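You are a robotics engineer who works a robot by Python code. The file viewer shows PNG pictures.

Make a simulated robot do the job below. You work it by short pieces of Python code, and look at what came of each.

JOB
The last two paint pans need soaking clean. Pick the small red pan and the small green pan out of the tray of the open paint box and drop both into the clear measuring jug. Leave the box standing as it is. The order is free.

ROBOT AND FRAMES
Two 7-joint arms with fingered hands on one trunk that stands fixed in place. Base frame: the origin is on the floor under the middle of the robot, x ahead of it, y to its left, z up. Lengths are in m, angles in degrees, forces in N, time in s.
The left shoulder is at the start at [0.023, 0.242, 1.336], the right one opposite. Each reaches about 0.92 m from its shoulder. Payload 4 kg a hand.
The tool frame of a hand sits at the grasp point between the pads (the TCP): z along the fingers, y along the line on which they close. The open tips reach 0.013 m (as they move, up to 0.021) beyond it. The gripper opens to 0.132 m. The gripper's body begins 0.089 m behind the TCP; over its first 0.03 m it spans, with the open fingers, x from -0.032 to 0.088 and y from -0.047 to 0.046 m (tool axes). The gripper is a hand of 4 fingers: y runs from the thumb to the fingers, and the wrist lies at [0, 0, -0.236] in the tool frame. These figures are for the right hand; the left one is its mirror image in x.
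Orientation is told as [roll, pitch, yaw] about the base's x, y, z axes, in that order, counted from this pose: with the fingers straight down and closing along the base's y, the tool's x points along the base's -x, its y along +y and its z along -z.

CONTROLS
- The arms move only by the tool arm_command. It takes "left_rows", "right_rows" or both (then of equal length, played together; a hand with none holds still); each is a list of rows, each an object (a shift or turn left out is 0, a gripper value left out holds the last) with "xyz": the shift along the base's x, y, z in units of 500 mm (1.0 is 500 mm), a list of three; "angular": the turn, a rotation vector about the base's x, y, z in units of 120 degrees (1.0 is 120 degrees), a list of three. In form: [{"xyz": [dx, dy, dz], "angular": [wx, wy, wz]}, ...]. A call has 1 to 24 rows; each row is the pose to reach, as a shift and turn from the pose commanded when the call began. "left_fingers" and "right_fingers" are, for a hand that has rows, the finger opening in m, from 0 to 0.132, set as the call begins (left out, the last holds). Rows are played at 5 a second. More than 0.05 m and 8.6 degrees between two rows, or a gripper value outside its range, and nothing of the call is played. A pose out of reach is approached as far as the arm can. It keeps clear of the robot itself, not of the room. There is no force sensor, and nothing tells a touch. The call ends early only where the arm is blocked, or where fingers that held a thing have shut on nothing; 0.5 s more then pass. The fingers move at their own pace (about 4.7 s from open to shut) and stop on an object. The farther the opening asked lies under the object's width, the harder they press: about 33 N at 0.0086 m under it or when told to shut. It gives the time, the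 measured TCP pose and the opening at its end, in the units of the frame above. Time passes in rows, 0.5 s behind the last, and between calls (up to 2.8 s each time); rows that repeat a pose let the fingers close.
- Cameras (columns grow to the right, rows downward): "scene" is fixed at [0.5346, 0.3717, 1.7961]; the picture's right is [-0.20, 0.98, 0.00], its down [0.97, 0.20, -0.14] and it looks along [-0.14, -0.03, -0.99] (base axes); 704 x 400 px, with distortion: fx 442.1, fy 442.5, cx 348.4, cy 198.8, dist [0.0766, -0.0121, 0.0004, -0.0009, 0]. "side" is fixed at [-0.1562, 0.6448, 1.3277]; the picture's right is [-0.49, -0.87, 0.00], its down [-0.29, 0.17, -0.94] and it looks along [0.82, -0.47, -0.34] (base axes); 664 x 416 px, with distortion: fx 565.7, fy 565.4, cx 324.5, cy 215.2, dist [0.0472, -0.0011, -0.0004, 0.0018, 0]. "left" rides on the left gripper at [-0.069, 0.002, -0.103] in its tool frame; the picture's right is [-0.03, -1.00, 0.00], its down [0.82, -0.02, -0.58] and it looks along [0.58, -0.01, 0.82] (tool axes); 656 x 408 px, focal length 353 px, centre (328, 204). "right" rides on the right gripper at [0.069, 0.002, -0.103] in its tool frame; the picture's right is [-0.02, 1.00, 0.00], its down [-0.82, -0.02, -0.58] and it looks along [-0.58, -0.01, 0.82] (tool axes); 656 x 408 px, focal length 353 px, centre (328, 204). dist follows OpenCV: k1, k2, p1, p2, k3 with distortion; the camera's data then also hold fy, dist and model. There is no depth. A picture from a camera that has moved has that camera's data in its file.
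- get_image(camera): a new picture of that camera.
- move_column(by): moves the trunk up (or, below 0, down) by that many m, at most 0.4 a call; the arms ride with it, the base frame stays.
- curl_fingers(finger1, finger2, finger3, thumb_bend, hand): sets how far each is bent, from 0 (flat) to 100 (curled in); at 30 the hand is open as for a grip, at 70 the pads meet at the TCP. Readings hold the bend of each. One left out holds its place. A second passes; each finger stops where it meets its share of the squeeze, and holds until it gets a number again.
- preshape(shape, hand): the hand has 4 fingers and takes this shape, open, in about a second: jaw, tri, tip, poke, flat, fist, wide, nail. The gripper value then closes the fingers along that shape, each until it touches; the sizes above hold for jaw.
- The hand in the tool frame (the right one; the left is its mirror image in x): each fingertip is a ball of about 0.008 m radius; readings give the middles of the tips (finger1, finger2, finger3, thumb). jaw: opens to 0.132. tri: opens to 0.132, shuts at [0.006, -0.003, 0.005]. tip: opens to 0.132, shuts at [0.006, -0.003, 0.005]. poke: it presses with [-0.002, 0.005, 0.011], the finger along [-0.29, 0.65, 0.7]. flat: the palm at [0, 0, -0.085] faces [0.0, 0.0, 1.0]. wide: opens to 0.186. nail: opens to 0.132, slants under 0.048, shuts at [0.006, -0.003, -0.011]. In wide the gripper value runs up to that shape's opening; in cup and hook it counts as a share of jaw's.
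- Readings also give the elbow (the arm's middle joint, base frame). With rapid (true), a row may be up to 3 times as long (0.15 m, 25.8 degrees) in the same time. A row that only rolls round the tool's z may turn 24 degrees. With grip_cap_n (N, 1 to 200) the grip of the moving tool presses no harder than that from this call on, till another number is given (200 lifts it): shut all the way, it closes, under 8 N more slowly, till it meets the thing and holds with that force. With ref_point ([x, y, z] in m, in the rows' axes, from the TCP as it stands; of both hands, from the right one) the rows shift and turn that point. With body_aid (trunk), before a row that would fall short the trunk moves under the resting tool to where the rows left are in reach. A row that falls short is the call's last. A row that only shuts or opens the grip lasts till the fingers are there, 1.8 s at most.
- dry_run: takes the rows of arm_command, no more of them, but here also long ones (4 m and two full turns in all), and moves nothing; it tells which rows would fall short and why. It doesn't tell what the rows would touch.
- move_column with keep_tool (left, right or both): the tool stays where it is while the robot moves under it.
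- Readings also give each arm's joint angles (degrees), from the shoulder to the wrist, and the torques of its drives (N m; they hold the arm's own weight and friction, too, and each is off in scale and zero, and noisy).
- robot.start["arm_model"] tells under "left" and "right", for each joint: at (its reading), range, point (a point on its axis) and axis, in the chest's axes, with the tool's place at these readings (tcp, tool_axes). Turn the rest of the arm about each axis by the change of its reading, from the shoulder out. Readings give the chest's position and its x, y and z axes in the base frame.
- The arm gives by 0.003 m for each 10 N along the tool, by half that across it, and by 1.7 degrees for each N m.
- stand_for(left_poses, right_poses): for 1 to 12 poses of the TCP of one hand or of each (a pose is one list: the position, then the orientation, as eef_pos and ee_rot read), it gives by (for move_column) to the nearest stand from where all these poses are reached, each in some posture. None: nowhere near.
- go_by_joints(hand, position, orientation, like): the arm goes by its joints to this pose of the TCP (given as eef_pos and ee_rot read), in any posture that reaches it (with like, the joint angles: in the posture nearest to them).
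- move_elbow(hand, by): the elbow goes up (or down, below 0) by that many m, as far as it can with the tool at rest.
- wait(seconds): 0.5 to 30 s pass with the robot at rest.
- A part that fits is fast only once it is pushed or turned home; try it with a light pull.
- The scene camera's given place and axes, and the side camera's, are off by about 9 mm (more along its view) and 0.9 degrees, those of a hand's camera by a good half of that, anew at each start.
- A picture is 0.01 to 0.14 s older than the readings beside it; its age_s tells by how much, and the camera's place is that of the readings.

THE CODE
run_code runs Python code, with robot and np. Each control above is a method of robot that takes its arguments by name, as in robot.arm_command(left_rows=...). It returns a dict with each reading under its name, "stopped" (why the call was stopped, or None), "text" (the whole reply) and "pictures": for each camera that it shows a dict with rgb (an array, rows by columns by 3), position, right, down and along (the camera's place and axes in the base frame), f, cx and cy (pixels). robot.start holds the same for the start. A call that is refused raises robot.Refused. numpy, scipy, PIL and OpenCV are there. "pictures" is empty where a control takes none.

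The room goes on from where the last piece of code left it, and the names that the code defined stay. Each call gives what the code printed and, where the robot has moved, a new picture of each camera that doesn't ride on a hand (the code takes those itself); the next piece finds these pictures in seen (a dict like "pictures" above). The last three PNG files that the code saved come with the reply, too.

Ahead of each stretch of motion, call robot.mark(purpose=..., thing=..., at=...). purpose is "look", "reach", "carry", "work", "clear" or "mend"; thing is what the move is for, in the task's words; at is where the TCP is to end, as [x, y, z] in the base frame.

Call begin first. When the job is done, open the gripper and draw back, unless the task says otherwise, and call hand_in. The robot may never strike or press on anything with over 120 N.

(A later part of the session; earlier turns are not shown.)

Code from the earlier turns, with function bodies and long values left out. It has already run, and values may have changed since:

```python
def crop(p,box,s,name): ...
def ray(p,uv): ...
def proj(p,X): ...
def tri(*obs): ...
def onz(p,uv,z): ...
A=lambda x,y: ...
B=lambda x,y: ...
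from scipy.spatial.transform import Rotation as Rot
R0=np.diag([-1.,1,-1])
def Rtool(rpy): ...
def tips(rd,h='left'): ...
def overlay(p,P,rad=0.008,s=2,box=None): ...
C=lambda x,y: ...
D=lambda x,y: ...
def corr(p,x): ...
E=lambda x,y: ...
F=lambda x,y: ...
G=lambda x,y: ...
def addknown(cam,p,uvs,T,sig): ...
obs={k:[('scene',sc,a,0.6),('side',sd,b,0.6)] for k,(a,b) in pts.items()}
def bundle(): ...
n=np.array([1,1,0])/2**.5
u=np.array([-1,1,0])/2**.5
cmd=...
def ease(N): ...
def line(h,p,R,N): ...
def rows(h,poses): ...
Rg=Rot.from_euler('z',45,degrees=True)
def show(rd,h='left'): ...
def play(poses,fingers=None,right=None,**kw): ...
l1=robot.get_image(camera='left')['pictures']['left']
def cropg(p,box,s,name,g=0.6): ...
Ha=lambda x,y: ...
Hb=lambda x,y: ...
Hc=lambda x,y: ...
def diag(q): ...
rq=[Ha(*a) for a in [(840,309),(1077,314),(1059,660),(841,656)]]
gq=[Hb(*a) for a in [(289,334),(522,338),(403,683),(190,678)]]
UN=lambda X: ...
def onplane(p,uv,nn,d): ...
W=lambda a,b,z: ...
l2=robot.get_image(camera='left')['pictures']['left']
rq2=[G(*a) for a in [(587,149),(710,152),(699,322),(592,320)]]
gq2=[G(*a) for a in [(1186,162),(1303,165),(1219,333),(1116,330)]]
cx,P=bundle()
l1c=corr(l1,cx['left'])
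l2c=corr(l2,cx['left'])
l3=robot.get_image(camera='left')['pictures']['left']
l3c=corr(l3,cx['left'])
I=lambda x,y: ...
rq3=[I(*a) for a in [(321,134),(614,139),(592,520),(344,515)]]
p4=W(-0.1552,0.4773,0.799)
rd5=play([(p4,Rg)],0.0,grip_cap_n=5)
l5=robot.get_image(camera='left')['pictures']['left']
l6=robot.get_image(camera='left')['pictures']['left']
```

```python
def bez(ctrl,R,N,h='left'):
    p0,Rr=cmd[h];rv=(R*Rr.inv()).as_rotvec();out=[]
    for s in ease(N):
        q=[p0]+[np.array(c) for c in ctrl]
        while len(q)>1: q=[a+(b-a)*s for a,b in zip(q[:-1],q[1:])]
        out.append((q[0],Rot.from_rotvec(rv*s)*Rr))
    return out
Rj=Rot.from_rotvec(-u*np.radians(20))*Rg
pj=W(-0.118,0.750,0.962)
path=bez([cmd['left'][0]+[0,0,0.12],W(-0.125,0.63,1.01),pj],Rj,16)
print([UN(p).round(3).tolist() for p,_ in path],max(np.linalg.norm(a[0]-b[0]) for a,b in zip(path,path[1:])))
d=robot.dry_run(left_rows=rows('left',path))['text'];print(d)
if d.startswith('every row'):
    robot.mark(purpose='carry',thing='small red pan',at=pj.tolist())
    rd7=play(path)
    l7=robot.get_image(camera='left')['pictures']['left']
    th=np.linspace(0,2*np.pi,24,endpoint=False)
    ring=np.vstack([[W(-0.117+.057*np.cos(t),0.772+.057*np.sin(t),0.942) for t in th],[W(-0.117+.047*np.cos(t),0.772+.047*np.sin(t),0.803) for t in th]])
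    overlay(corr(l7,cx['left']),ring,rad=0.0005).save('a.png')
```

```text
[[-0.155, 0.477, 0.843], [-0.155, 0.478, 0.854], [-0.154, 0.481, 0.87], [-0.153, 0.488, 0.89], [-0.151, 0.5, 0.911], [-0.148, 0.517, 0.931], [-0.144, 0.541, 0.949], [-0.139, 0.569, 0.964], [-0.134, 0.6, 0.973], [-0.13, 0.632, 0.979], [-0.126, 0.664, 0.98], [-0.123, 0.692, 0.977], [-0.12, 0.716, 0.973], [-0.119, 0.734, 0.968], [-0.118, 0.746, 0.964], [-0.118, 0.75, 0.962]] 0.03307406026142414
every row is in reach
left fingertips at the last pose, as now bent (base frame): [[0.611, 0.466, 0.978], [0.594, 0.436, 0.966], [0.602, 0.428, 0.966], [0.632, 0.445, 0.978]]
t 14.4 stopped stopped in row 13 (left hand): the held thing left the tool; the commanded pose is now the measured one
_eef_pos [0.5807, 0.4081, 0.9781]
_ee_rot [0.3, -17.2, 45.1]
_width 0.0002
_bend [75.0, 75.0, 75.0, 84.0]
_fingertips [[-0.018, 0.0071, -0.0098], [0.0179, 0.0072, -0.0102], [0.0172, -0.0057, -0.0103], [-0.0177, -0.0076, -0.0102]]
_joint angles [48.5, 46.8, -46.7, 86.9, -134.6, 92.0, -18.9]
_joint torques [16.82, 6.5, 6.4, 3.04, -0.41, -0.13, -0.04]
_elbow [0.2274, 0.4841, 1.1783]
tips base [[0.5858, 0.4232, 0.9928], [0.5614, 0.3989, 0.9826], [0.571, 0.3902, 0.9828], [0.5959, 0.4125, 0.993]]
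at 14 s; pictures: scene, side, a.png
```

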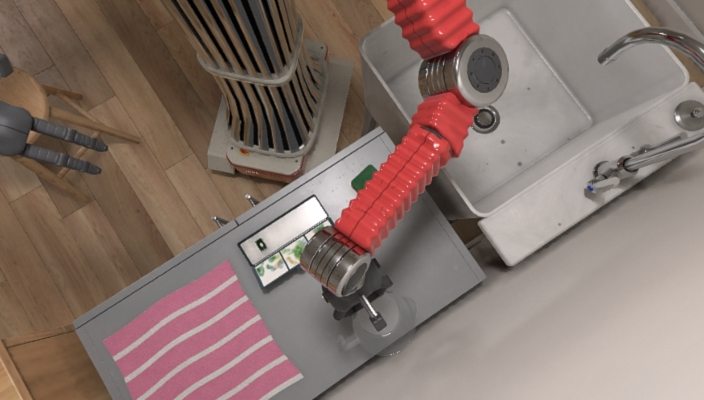

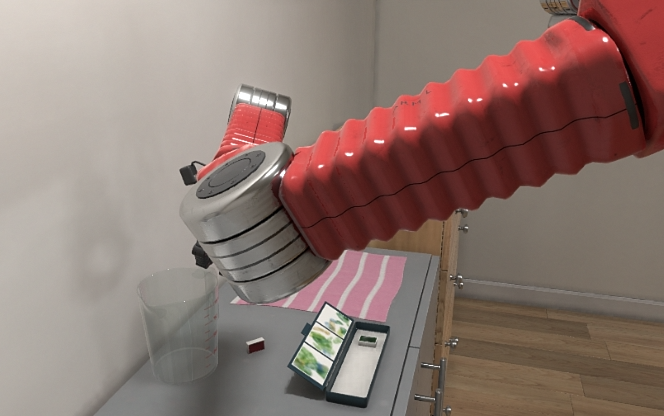

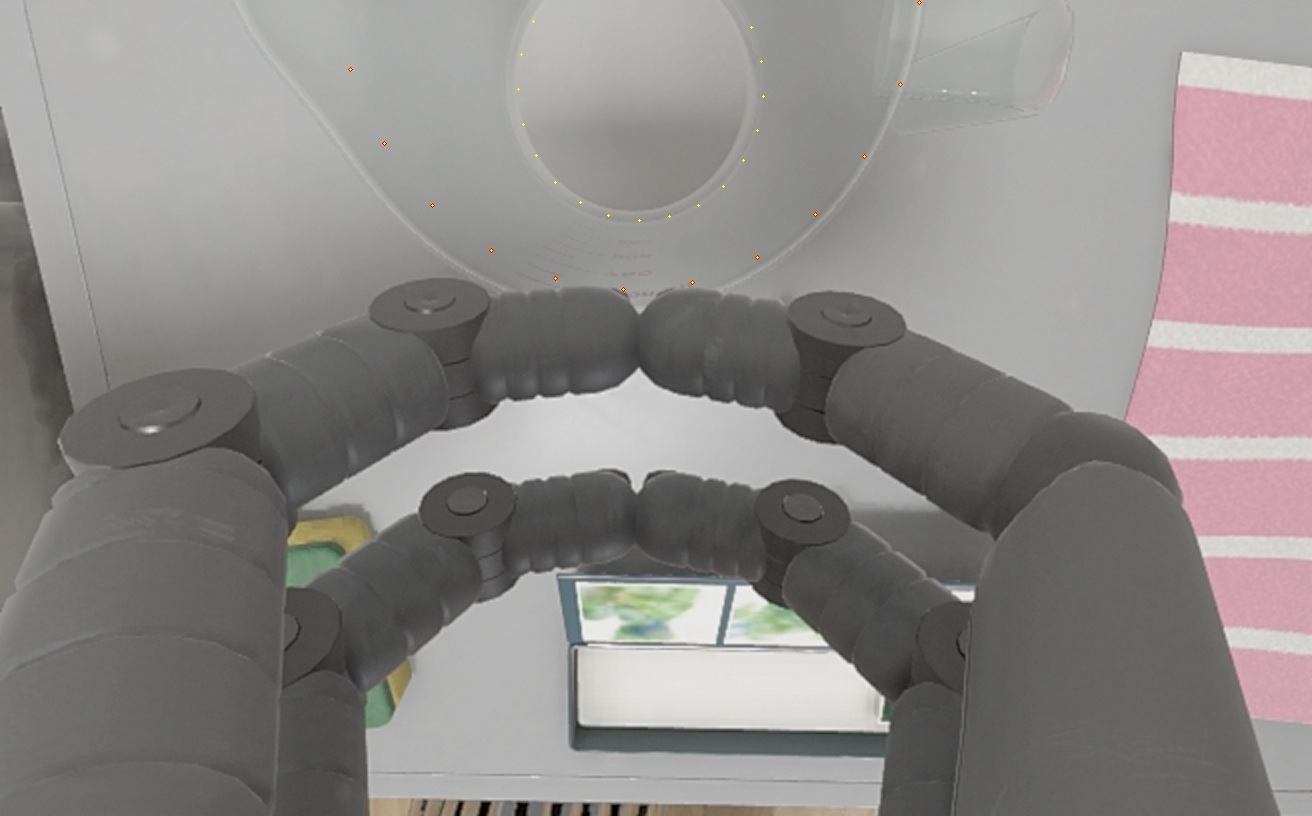

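```python
cmd['left']=[np.array(rd7['left_eef_pos']),Rot.from_euler('xyz',rd7['left_ee_rot'],degrees=True)]
sd7=seen['side'];sc7=seen['scene']
cropg(sd7,(235,328,275,364),24,'a.png',0.8)
cropg(sd7,(120,250,420,416),4,'b.png',0.8)
cropg(l7,(250,100,550,300),4,'c.png',0.7)
print(rd7['text'])
```

```text
time: 14.4
left_eef_pos: [0.5807, 0.4081, 0.9781]
left_ee_rot: [0.3, -17.2, 45.1]
left_width: 0.0002
left_shape: nail
left_bend: [75.0, 75.0, 75.0, 84.0]
left_fingertips: [[-0.018, 0.0071, -0.0098], [0.0179, 0.0072, -0.0102], [0.0172, -0.0057, -0.0103], [-0.0177, -0.0076, -0.0102]]
left_joint angles: [48.5, 46.8, -46.7, 86.9, -134.6, 92.0, -18.9]
left_joint torques: [16.82, 6.5, 6.4, 3.04, -0.41, -0.13, -0.04]
left_elbow: [0.2274, 0.4841, 1.1783]
right_eef_pos: [0.4502, -0.1104, 1.1219]
right_ee_rot: [0.1, 0.1, 0.0]
right_width: 0.1317
right_shape: jaw
right_bend: [30.0, 30.0, 30.0, 30.0]
right_fingertips: [[0.0176, 0.0739, 0.0056], [-0.0183, 0.0746, 0.0051], [-0.0178, -0.0737, 0.0057], [0.0177, -0.0742, 0.0052]]
right_joint angles: [87.7, 34.0, -82.3, 108.8, 89.6, -96.5, -15.4]
right_joint torques: [19.34, -1.54, 8.58, -0.78, 0.06, -0.24, -0.04]
right_elbow: [0.3344, -0.4153, 1.326]
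left joints allow a turn about the tool's z of: [160.0, -210.0]
trunk travel left (down, up): [-0.562, 0.194]
chest position: [0.0049, -0.0004, 1.3344]
chest axes: [[0.9999, 0.0, -0.0133], [0.0, 1.0, -0.0002], [0.0133, 0.0002, 0.9999]]
stopped in row 13 (left hand): the held thing left the tool; the commanded pose is now the measured one
at 14 s; pictures: a.png, b.png, c.png
```

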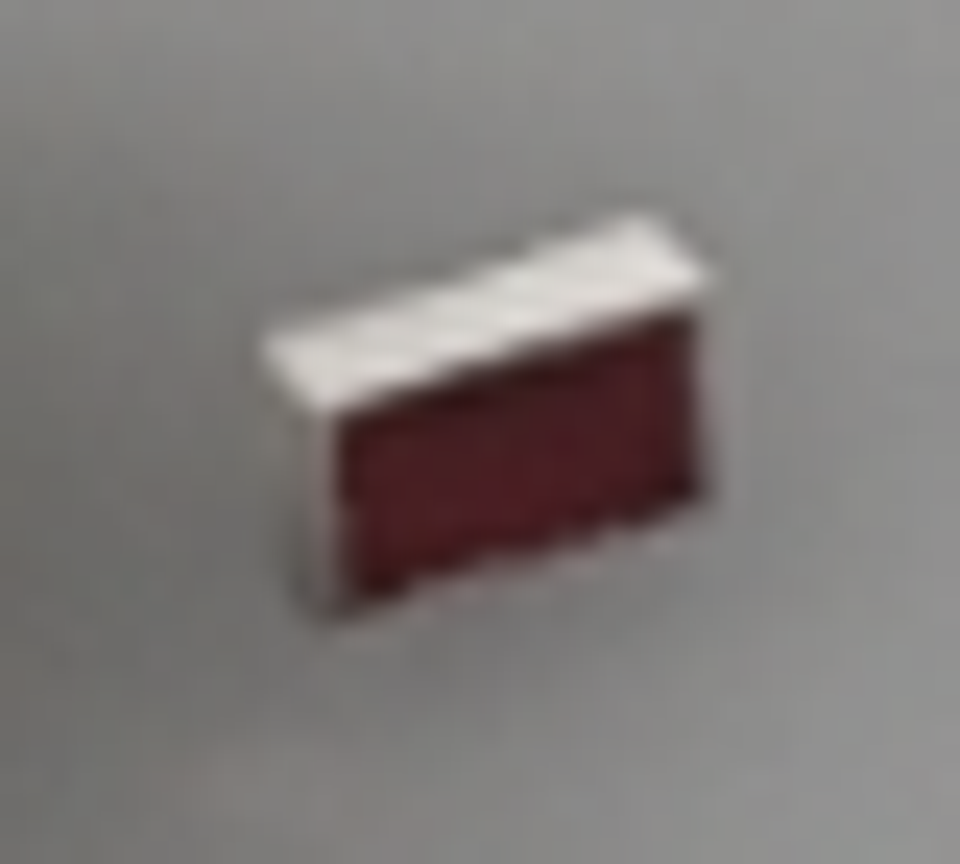

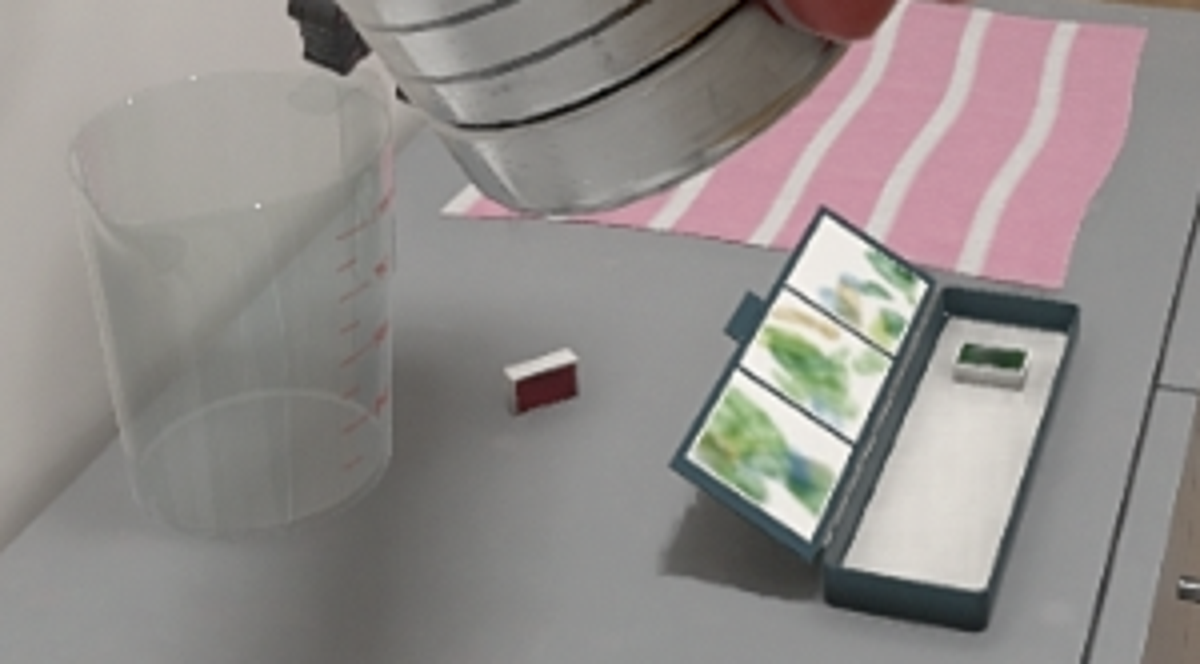

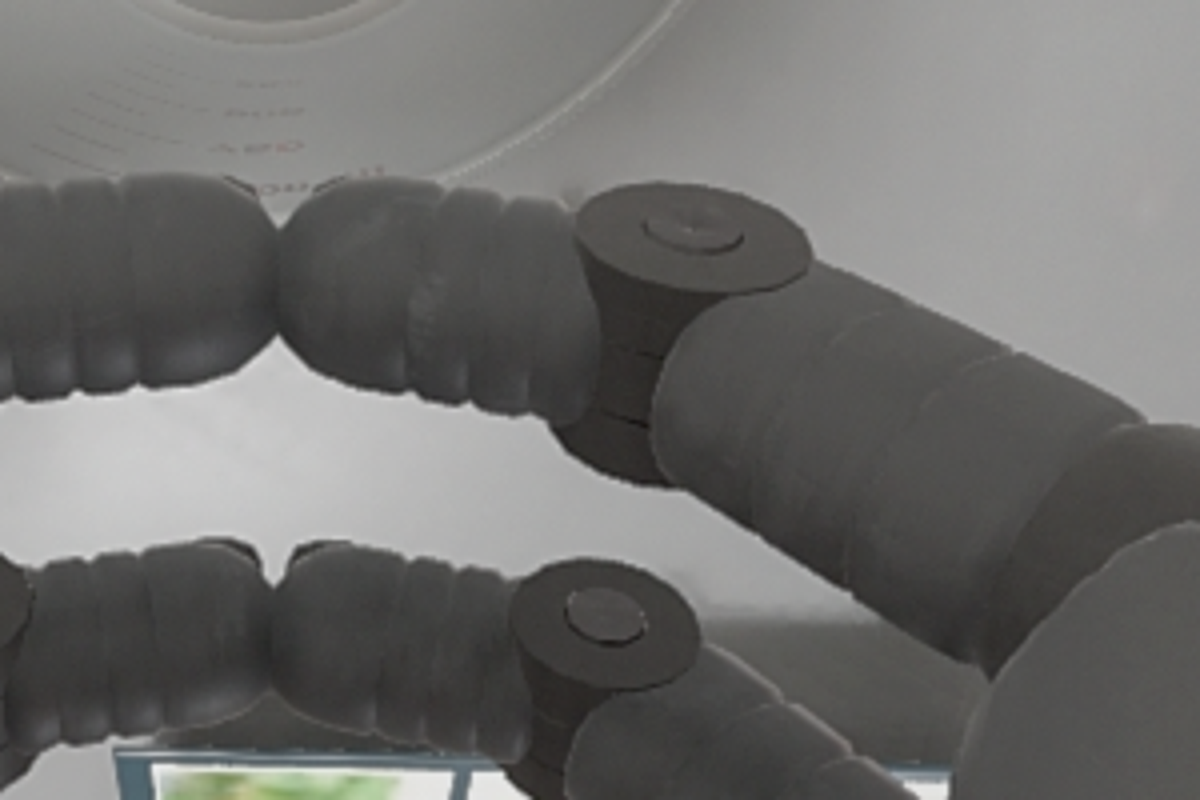

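```python
J=lambda x,y:(235+(x+.5)/24-.5,328+(y+.5)/24-.5)
sdc=corr(sd7,cx['side']);l7c=corr(l7,cx['left'])
q=[onz(sdc,J(*a),0.8205) for a in [(255,340),(645,208),(718,280),(320,415)]]
print([UN(a) for a in q],np.mean(q,0),UN(np.mean(q,0)))
ax=(q[0]-q[1]+q[3]-q[2])/2;print('len',np.linalg.norm(ax),'dir',np.degrees(np.arctan2(ax[1],ax[0])),'thick',np.linalg.norm(q[0]-q[3]),np.linalg.norm(q[1]-q[2]))
print('bottom',[UN(onz(sdc,J(*a),0.8015)) for a in [(335,635),(725,505)]])
print('in hand cam',proj(l7c,np.array(q))*2)
print('rim',[UN(onz(l7c,G(*a),0.942))[:2] for a in [(920,10),(902,100),(860,180),(800,245),(730,290),(490,285),(400,215),(320,115),(240,10)]])
print('handle',[UN(onz(l7c,G(*a),0.93))[:2] for a in [(1072,30),(1045,110),(905,133)]])
print('base',[UN(onz(l7c,G(*a),0.803))[:2] for a in [(507,80),(760,80),(635,222)]])
print('lid',[UN(onz(l7c,G(*a),0.85))[:2] for a in [(557,575),(975,585)]])
```

```text
[array([-0.175 ,  0.6926,  0.8205]), array([-0.1977,  0.6729,  0.8205]), array([-0.1904,  0.6646,  0.8205]), array([-0.1676,  0.6846,  0.8205])] [0.6091 0.3507 0.8205] [-0.1827  0.6787  0.8205]
len 0.030169834120224052 dir 93.90465560645508 thick 0.01091997115495029 0.011064430017055798
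bottom [array([-0.1699,  0.6855,  0.8015]), array([-0.1918,  0.6654,  0.8015])]
in hand cam [[783.593  309.9871]
 [836.2513 360.2986]
 [816.1792 379.9559]
 [763.1953 329.6248]]
rim [array([-0.1743,  0.7706]), array([-0.1728,  0.7544]), array([-0.166 ,  0.7388]), array([-0.1546,  0.7253]), array([-0.1402,  0.7154]), array([-0.088 ,  0.7152]), array([-0.0697,  0.7294]), array([-0.0551,  0.7486]), array([-0.0417,  0.7673])]
handle [array([-0.211 ,  0.7704]), array([-0.2082,  0.7546]), array([-0.1782,  0.7492])]
base [array([-0.066 ,  0.7751]), array([-0.1623,  0.7775]), array([-0.1156,  0.7241])]
lid [array([-0.0883,  0.5908]), array([-0.2534,  0.5903])]
at 14 s; pictures: none, as the robot has not moved
```

```python
Rm=Rot.from_euler('z',-87,degrees=True)
pan=np.array([0.6091,0.3507,0.8105])
pm=pan-Rm.as_matrix()@R0@np.array([0.018,0,0.005]);print(pm)
path=line('left',[pm[0],pm[1],0.985],Rm,24)
dz=np.r_[np.zeros(16),ease(8)]*-0.06
path=[(p+[0,0,d],R) for (p,R),d in zip(path,dz)]
print(robot.dry_run(left_rows=rows('left',path[3::4]+[(pm,Rm)]))['text'])
```

```text
[0.61   0.3327 0.8155]
every row is in reach
left fingertips at the last pose, as now bent (base frame): [[0.618, 0.315, 0.824], [0.616, 0.351, 0.824], [0.603, 0.351, 0.824], [0.604, 0.315, 0.825]]
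at 14 s; pictures: scene, side
```

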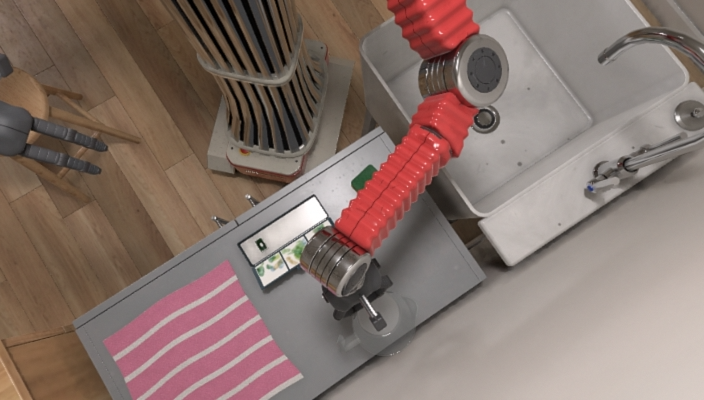

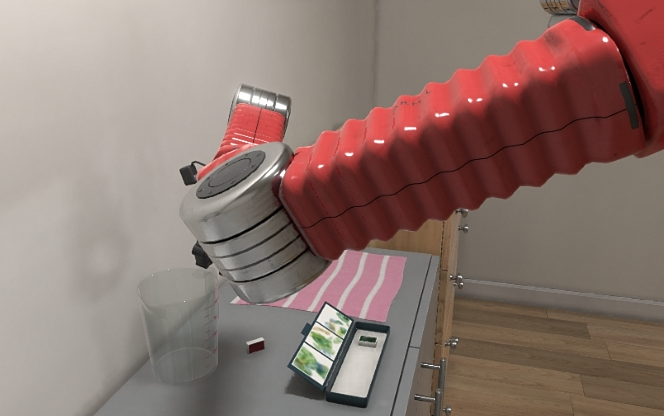

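```python
robot.mark(purpose='mend',thing='small red pan',at=path[-1][0].tolist())
rd=robot.preshape(shape='jaw',hand='left');show(rd)
rd8=play(path,0.028)
l8=robot.get_image(camera='left')['pictures']['left']
overlay(corr(l8,cx['left']),np.vstack([tips(rd8)])).save('a.png')
overlay(corr(l8,cx['left']),np.array(q),rad=0.0003,s=8,box=(270,50,390,150)).save('b.png')
```

```text
t 15.3 stopped None
_eef_pos [0.5804, 0.4079, 0.9786]
_ee_rot [0.2, -17.3, 45.0]
_width 0.1227
_bend [32.0, 32.0, 32.0, 33.0]
_fingertips [[-0.0176, 0.0703, 0.0057], [0.018, 0.0707, 0.0074], [0.0186, -0.07, 0.0072], [-0.018, -0.0711, 0.0062]]
_joint angles [48.4, 46.8, -46.7, 87.1, -134.7, 92.0, -18.7]
_joint torques [17.2, 6.58, 6.78, 3.23, -0.36, -0.11, -0.02]
_elbow [0.2274, 0.4841, 1.1783]
tips base [[0.5437, 0.4707, 0.9786], [0.5197, 0.4473, 0.9664], [0.6189, 0.3474, 0.966], [0.6442, 0.3711, 0.9778]]
t 20.5 stopped None
_eef_pos [0.6092, 0.332, 0.9244]
_ee_rot [-0.2, -0.3, -87.2]
_width 0.0281
_bend [62.0, 62.0, 62.0, 61.0]
_fingertips [[-0.0186, 0.0222, 0.0054], [0.0178, 0.0208, 0.0047], [0.0178, -0.0206, 0.005], [-0.0181, -0.0221, 0.0058]]
_joint angles [62.7, 35.7, -66.2, 60.9, -112.4, 84.7, -155.8]
_joint torques [20.46, 3.28, 5.93, 2.16, 0.0, -0.01, -0.05]
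_elbow [0.2948, 0.4249, 1.2018]
tips base [[0.6323, 0.3145, 0.919], [0.6291, 0.3508, 0.9195], [0.5877, 0.3487, 0.9194], [0.588, 0.3128, 0.9188]]
at 21 s; pictures: scene, side, a.png, b.png
```

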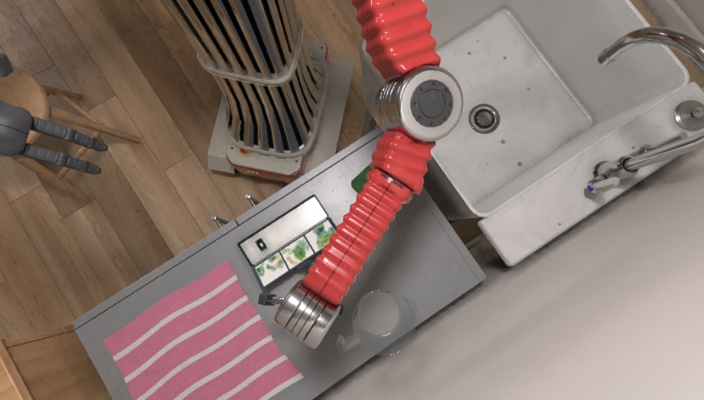

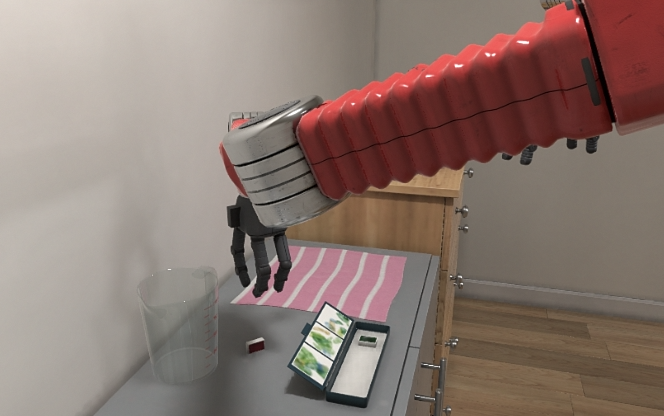

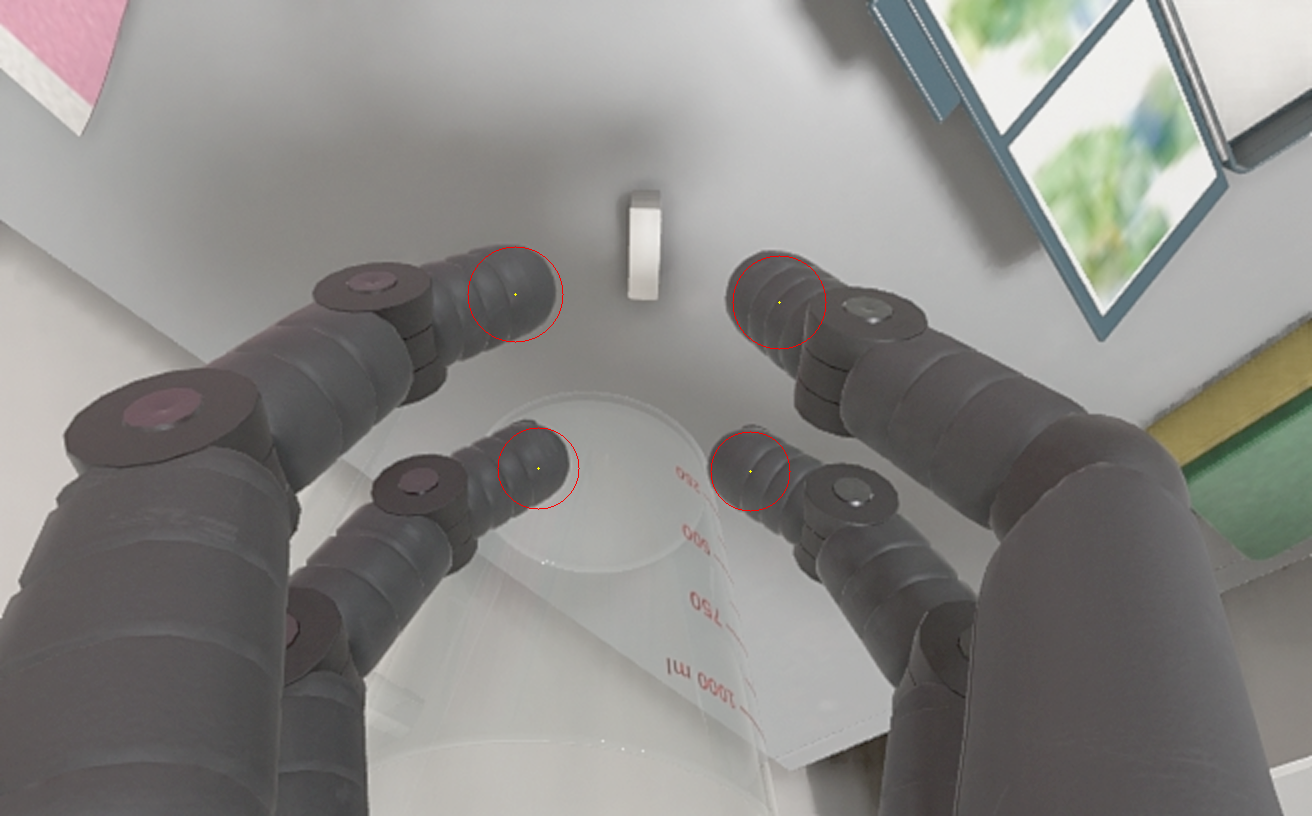

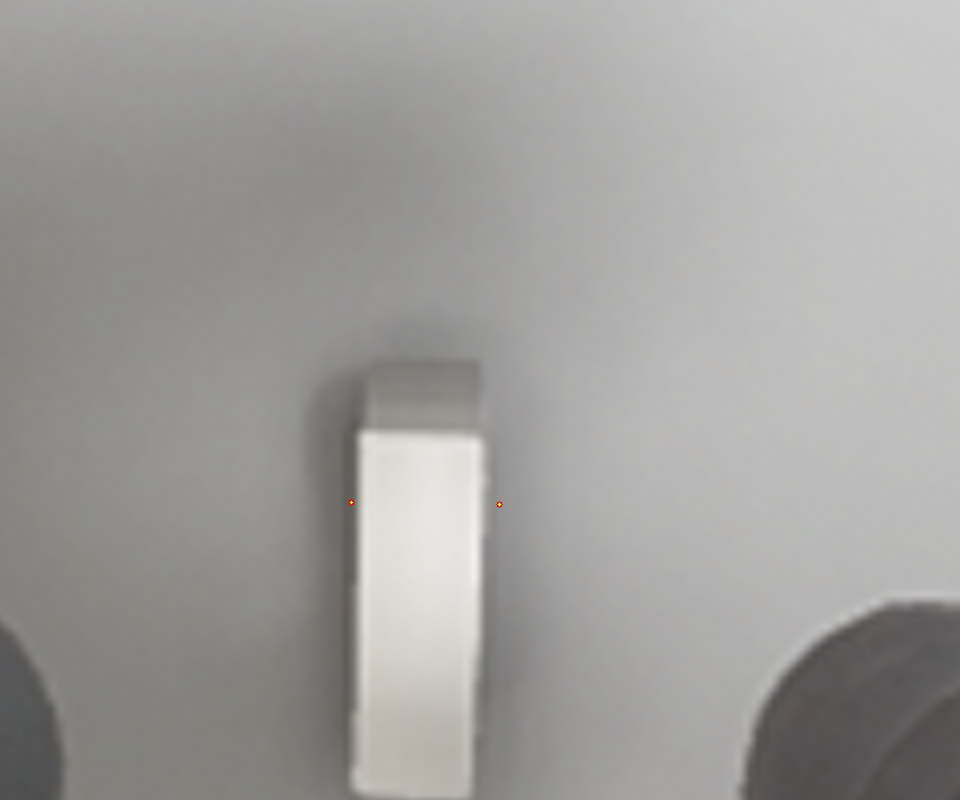

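```python
K_=lambda x,y:(270+(x+.5)/8-.5,50+(y+.5)/8-.5)
q8=[K_(*a) for a in [(352,796),(358,430),(485,433),(474,799)]]
qs=[J(*a) for a in [(255,340),(645,208),(718,280),(320,415)]]
for k in ['red0','red1','red2','red3','green1','green2']: obs.pop(k,None)
for k in obs: obs[k]=[(c,p,uv,(2.5 if p is l2 else 1.5 if p is l1 else s)) for c,p,uv,s in obs[k]]
obs['fallen']=[('side',sd7,diag(qs),0.5),('left',l8,diag(q8),1.0)]
obs['lidL'].append(('left',l8,G(1103,342),1.5));obs['lidL'].append(('left',l7,G(557,575),1.5))
obs['cloth2']=[('left',l8,G(81,136),1.2),('left',l7,G(1183,52),1.2),('side',sd7,(120+440.5/4-.5,250+213.5/4-.5),0.7)]
addknown('left',l8,[G(*a) for a in [(508,292),(774,299),(529,464),(749,469)]],tips(rd8),1.5)
cx,P=bundle()
l8c=corr(l8,cx['left']);l7c=corr(l7,cx['left'])
Q=[onz(l8c,a,P['fallen'][2]) for a in q8];print(Q,[np.linalg.norm(Q[i]-Q[i-1]) for i in range(4)],np.mean(Q,0))
ax=Q[0]-Q[1]+Q[3]-Q[2];print(np.degrees(np.arctan2(ax[1],ax[0])))
print('foot',onplane(l8c,K_(423,362),ax/np.linalg.norm(ax),(Q[1]+Q[2])/2@ax/np.linalg.norm(ax)))
Rt=Rtool(rd8['left_ee_rot']);pt=np.array(rd8['left_eef_pos'])
for a,x in [((371,282),-0.028),((868,309),-0.028),((419,481),0.008),((853,490),0.008),((162,408),-0.030)]:
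    print(Rt.T@(onplane(l8c,G(*a),Rt[:,0],pt@Rt[:,0]+x)-pt))
overlay(corr(seen['side'],cx['side']),tips(rd8),s=7,box=(190,190,330,370)).save('a.png')
```

```text
rms 0.706912490732576 max 2.4810650082141166
scene [ 0.0043  0.0006 -0.0052] [0.3985 0.0351 0.3144]
side [-0.0019 -0.0045 -0.0025] [-0.0784 -0.2741 -0.0582]
left [ 0.0026 -0.0022 -0.0001] [ 0.0907 -0.1244 -0.0153]
right [ 0.0018 -0.002   0.0013] [ 0.181   0.0941 -0.0193]
red [0.4635 0.2443 0.8133] [0.0006 0.0007 0.0014]
green [0.5296 0.1779 0.8135] [0.0007 0.001  0.0015]
c_front_L [0.3969 0.2678 0.817 ] [0.0013 0.0012 0.0018]
c_front_R [0.5384 0.1263 0.818 ] [0.0014 0.0015 0.0021]
c_back_R [0.5811 0.1695 0.8171] [0.0012 0.0013 0.0019]
c_back_L [0.4413 0.3096 0.8156] [0.0015 0.0013 0.002 ]
lidL [0.4779 0.3522 0.8499] [0.0007 0.0007 0.0011]
lidR [0.6205 0.21   0.8509] [0.0013 0.0012 0.0018]
cloth [0.5752 0.1104 0.8043] [0.001  0.0013 0.0017]
ctr [0.2087 0.3848 0.8096] [0.0072 0.0018 0.023 ]
jugb [0.6261 0.4621 0.7993] [0.0046 0.0028 0.0052]
jugt [0.6282 0.4627 0.9419] [0.0039 0.0025 0.0041]
green0 [0.5337 0.1953 0.813 ] [0.0012 0.0028 0.0044]
green3 [0.5129 0.1735 0.8128] [0.0009 0.0045 0.0058]
fallen [0.6099 0.3484 0.8183] [0.0007 0.0007 0.0014]
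cloth2 [0.7838 0.3296 0.8009] [0.0016 0.0008 0.002 ]
[array([0.6141, 0.3637, 0.8183]), array([0.6151, 0.3336, 0.8183]), array([0.6056, 0.3332, 0.8183]), array([0.6042, 0.3633, 0.8183])] [np.float64(0.009868146742052058), np.float64(0.030114400743751015), np.float64(0.009497094093043956), np.float64(0.030141883377979795)] [0.6097 0.3485 0.8183]
92.29715795326777
foot [0.6104 0.3334 0.802 ]
[-0.028   0.0378 -0.0117]
[-0.028  -0.0297 -0.0164]
[ 0.008   0.0373 -0.0118]
[ 0.008  -0.0354 -0.012 ]
[-0.03    0.0466 -0.0449]
at 21 s; pictures: a.png
```

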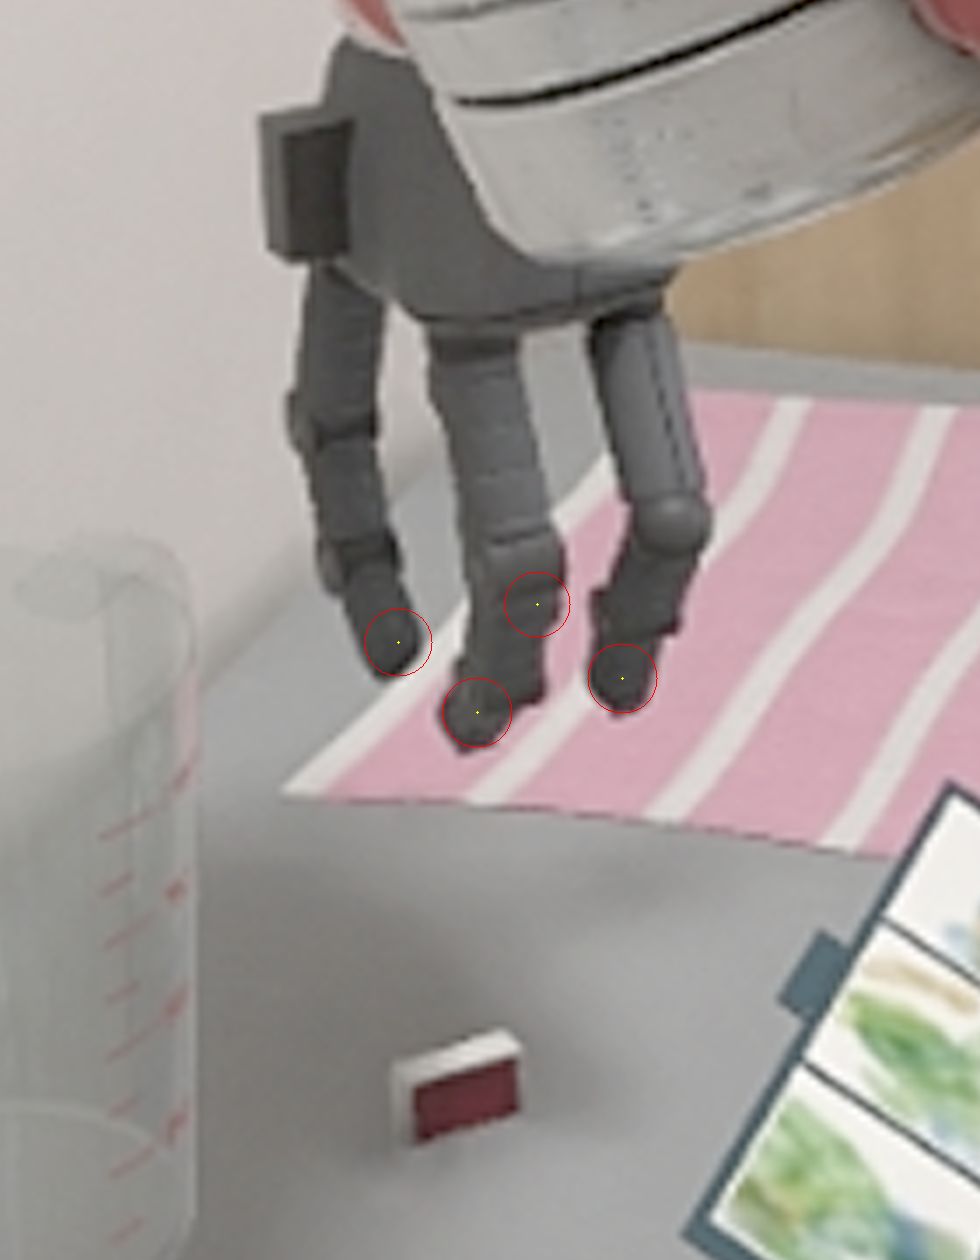

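```python
p9=cmd['left'][0]+np.array([0.0013,-0.0012,0.8100-0.9195])
robot.mark(purpose='mend',thing='small red pan',at=p9.tolist())
rd9=play(line('left',p9,Rm,9))
l9=robot.get_image(camera='left')['pictures']['left'];s9=robot.get_image(camera='side')['pictures']['side']
overlay(corr(l9,cx['left']),np.vstack([tips(rd9)])).save('a.png')
overlay(corr(s9,cx['side']),tips(rd9),s=7,box=(190,240,330,380)).save('b.png')
```

```text
t 22.6 stopped None
_eef_pos [0.6117, 0.3294, 0.8143]
_ee_rot [-0.2, -0.3, -87.2]
_width 0.0282
_bend [62.0, 62.0, 62.0, 61.0]
_fingertips [[-0.0186, 0.0222, 0.0054], [0.0178, 0.0208, 0.0047], [0.0178, -0.0206, 0.005], [-0.0181, -0.0221, 0.0058]]
_joint angles [57.8, 26.3, -68.4, 41.1, -113.5, 71.9, -164.3]
_joint torques [20.51, 2.75, 3.87, 1.5, -0.08, -0.07, -0.09]
_elbow [0.3027, 0.3707, 1.1655]
tips base [[0.6348, 0.3119, 0.8089], [0.6316, 0.3482, 0.8094], [0.5902, 0.3461, 0.8093], [0.5905, 0.3102, 0.8087]]
at 23 s; pictures: scene, side, a.png, b.png
```

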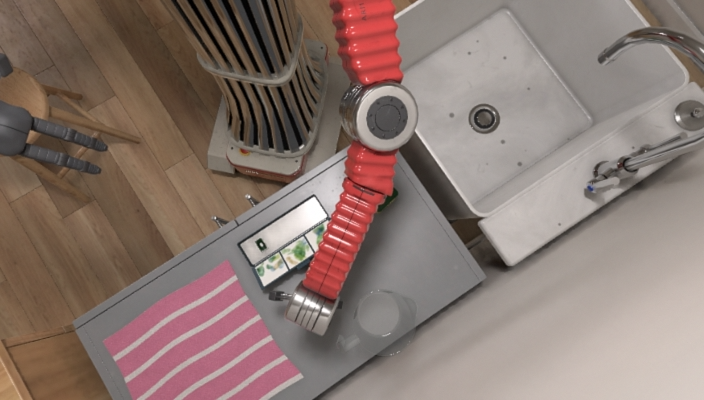

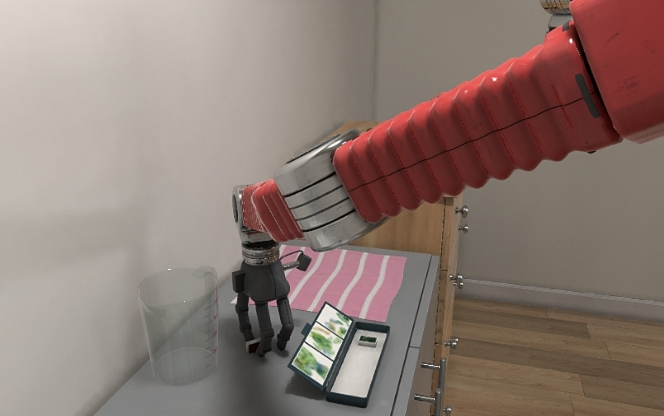

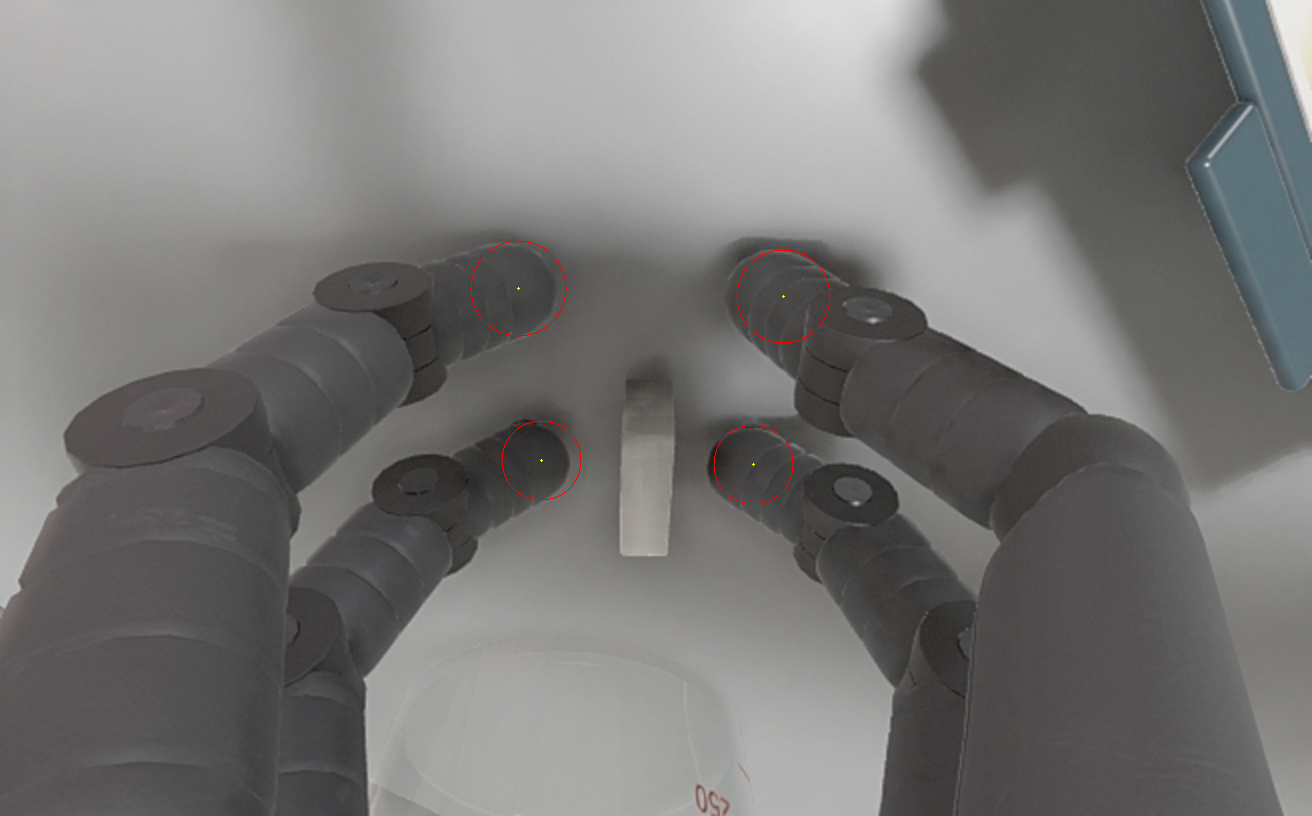

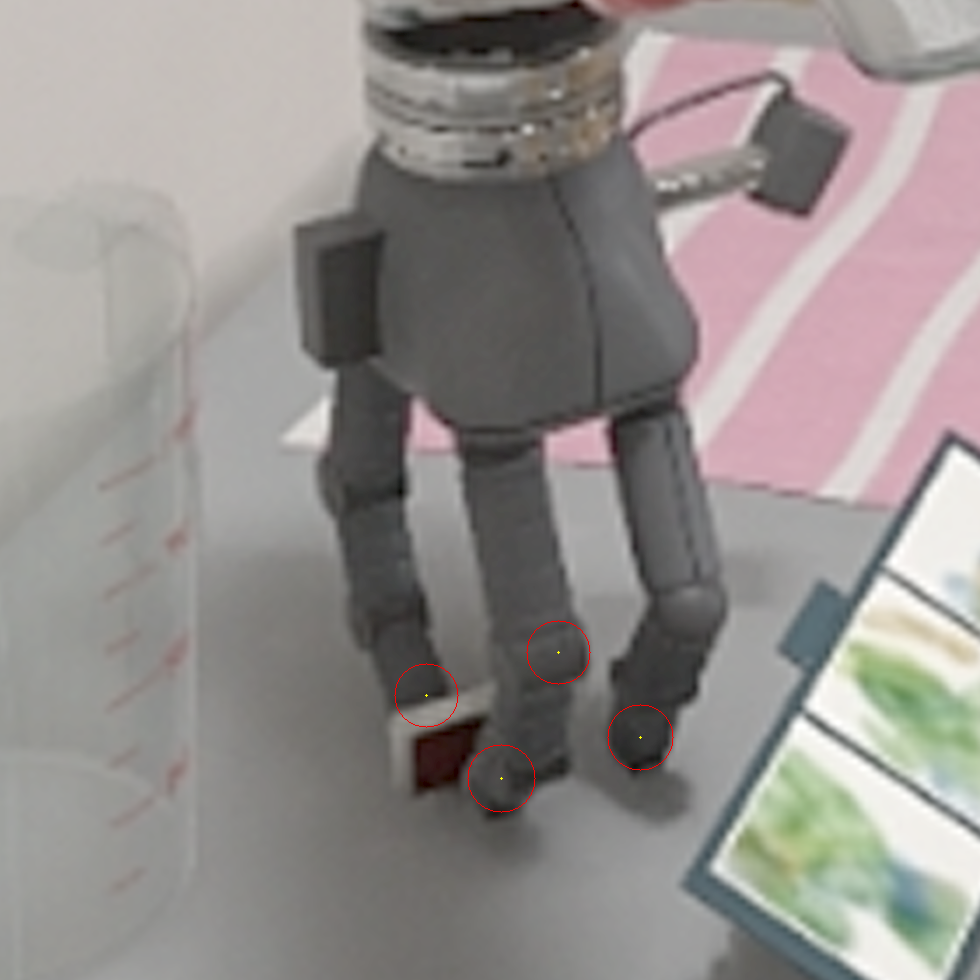

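```python
p10=p9+np.array([-0.0014,0.0005,0.0003])
robot.mark(purpose='mend',thing='small red pan',at=p10.tolist())
rd10=play([(p10,Rm)]*6,0.0,grip_cap_n=10)
l10=robot.get_image(camera='left')['pictures']['left'];s10=robot.get_image(camera='side')['pictures']['side']
cropg(l10,(200,100,460,320),4,'a.png',0.6)
cropg(s10,(210,290,310,380),9,'b.png',0.6)
```

```text
t 24.3 stopped None
_eef_pos [0.6102, 0.3327, 0.8147]
_ee_rot [-0.2, -0.2, -87.2]
_width 0.0019
_bend [71.0, 69.0, 69.0, 70.0]
_fingertips [[-0.0187, 0.0062, 0.0042], [0.0178, 0.0099, 0.0049], [0.0181, -0.0094, 0.0052], [-0.0178, -0.0073, 0.004]]
_joint angles [57.6, 26.8, -68.5, 42.0, -113.5, 72.0, -163.9]
_joint torques [20.48, 2.81, 4.42, 1.74, 0.01, -0.03, -0.09]
_elbow [0.3061, 0.3764, 1.1669]
tips base [[0.6173, 0.3143, 0.8105], [0.6192, 0.3509, 0.8097], [0.5999, 0.3503, 0.8095], [0.6038, 0.3146, 0.8108]]
at 24 s; pictures: scene, side, a.png, b.png
```

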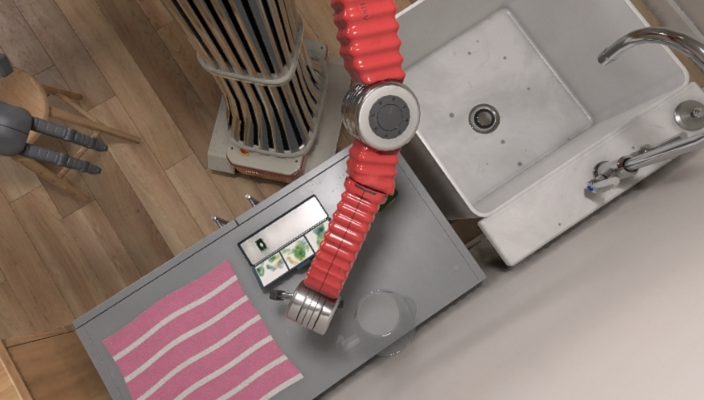

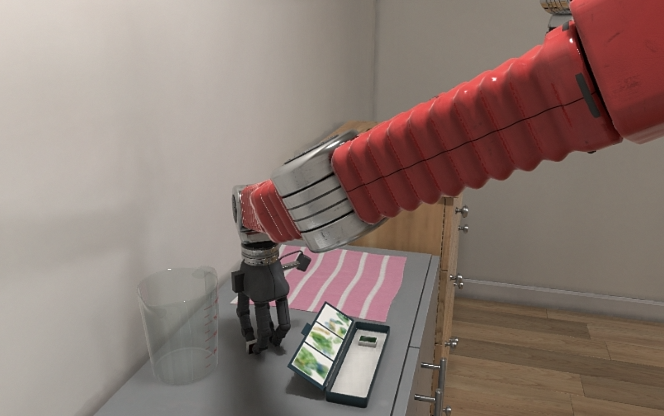

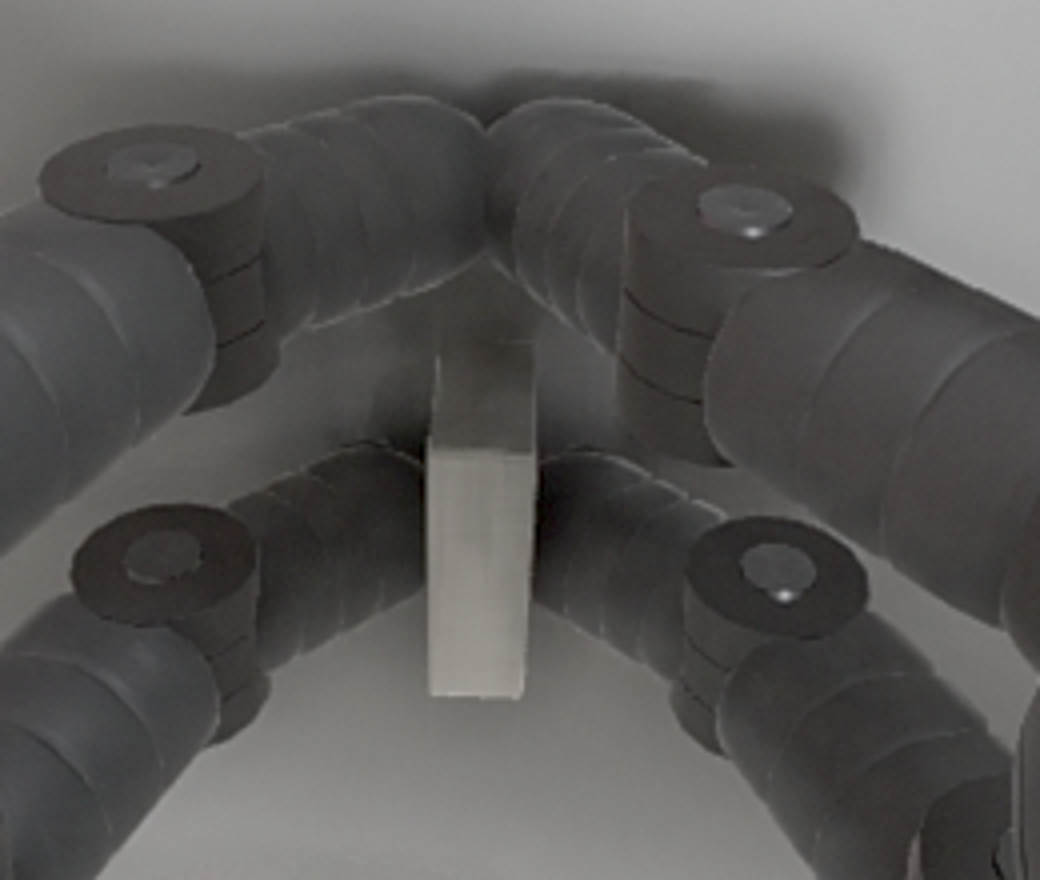

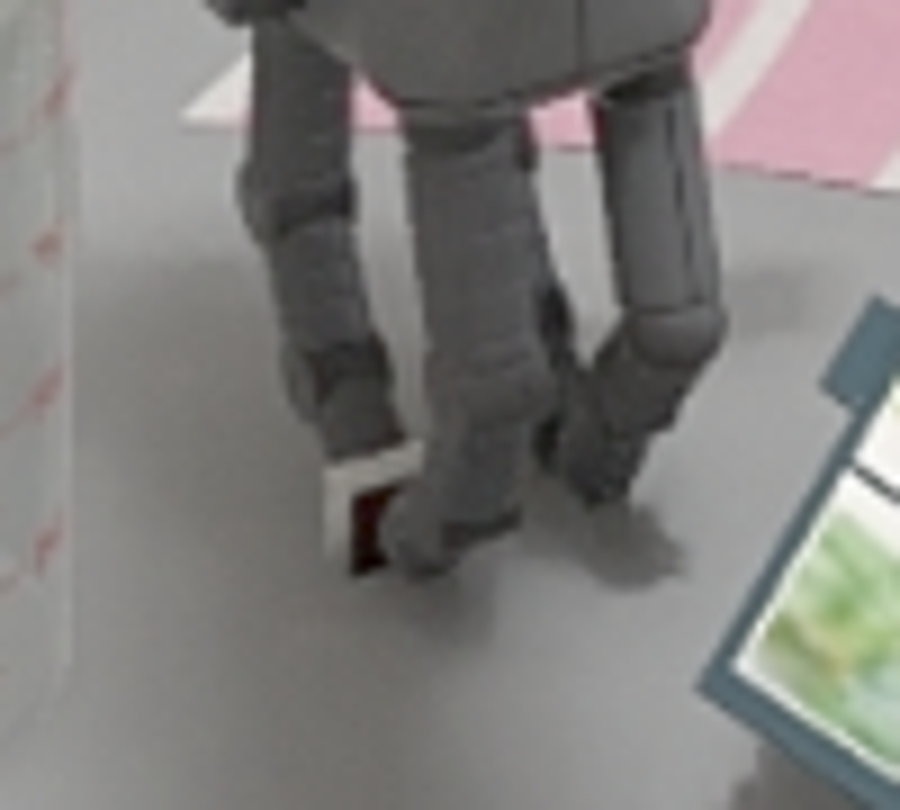

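```python
p11=p10+np.array([0.002,0.012,0.165])
robot.mark(purpose='carry',thing='small red pan',at=p11.tolist())
rd11=play(bez([p10+[0,0,0.1],p11],Rm,9))
l11=robot.get_image(camera='left')['pictures']['left']
cropg(l11,(200,100,460,320),4,'a.png',0.6)
```

```text
t 26.6 stopped None
_eef_pos [0.6109, 0.3449, 0.9791]
_ee_rot [-0.1, -0.2, -87.2]
_width 0.0027
_bend [71.0, 69.0, 69.0, 70.0]
_fingertips [[-0.018, 0.0068, 0.0039], [0.0177, 0.0112, 0.0051], [0.0181, -0.0094, 0.0052], [-0.0178, -0.0073, 0.004]]
_joint angles [66.0, 38.4, -64.0, 64.8, -111.2, 90.6, -155.3]
_joint torques [21.05, 3.29, 6.55, 2.48, 0.07, 0.07, -0.09]
_elbow [0.2969, 0.4424, 1.2247]
tips base [[0.6186, 0.3272, 0.9753], [0.6212, 0.3631, 0.9739], [0.6006, 0.3625, 0.9739], [0.6045, 0.3268, 0.9752]]
at 27 s; pictures: scene, side, a.png
```

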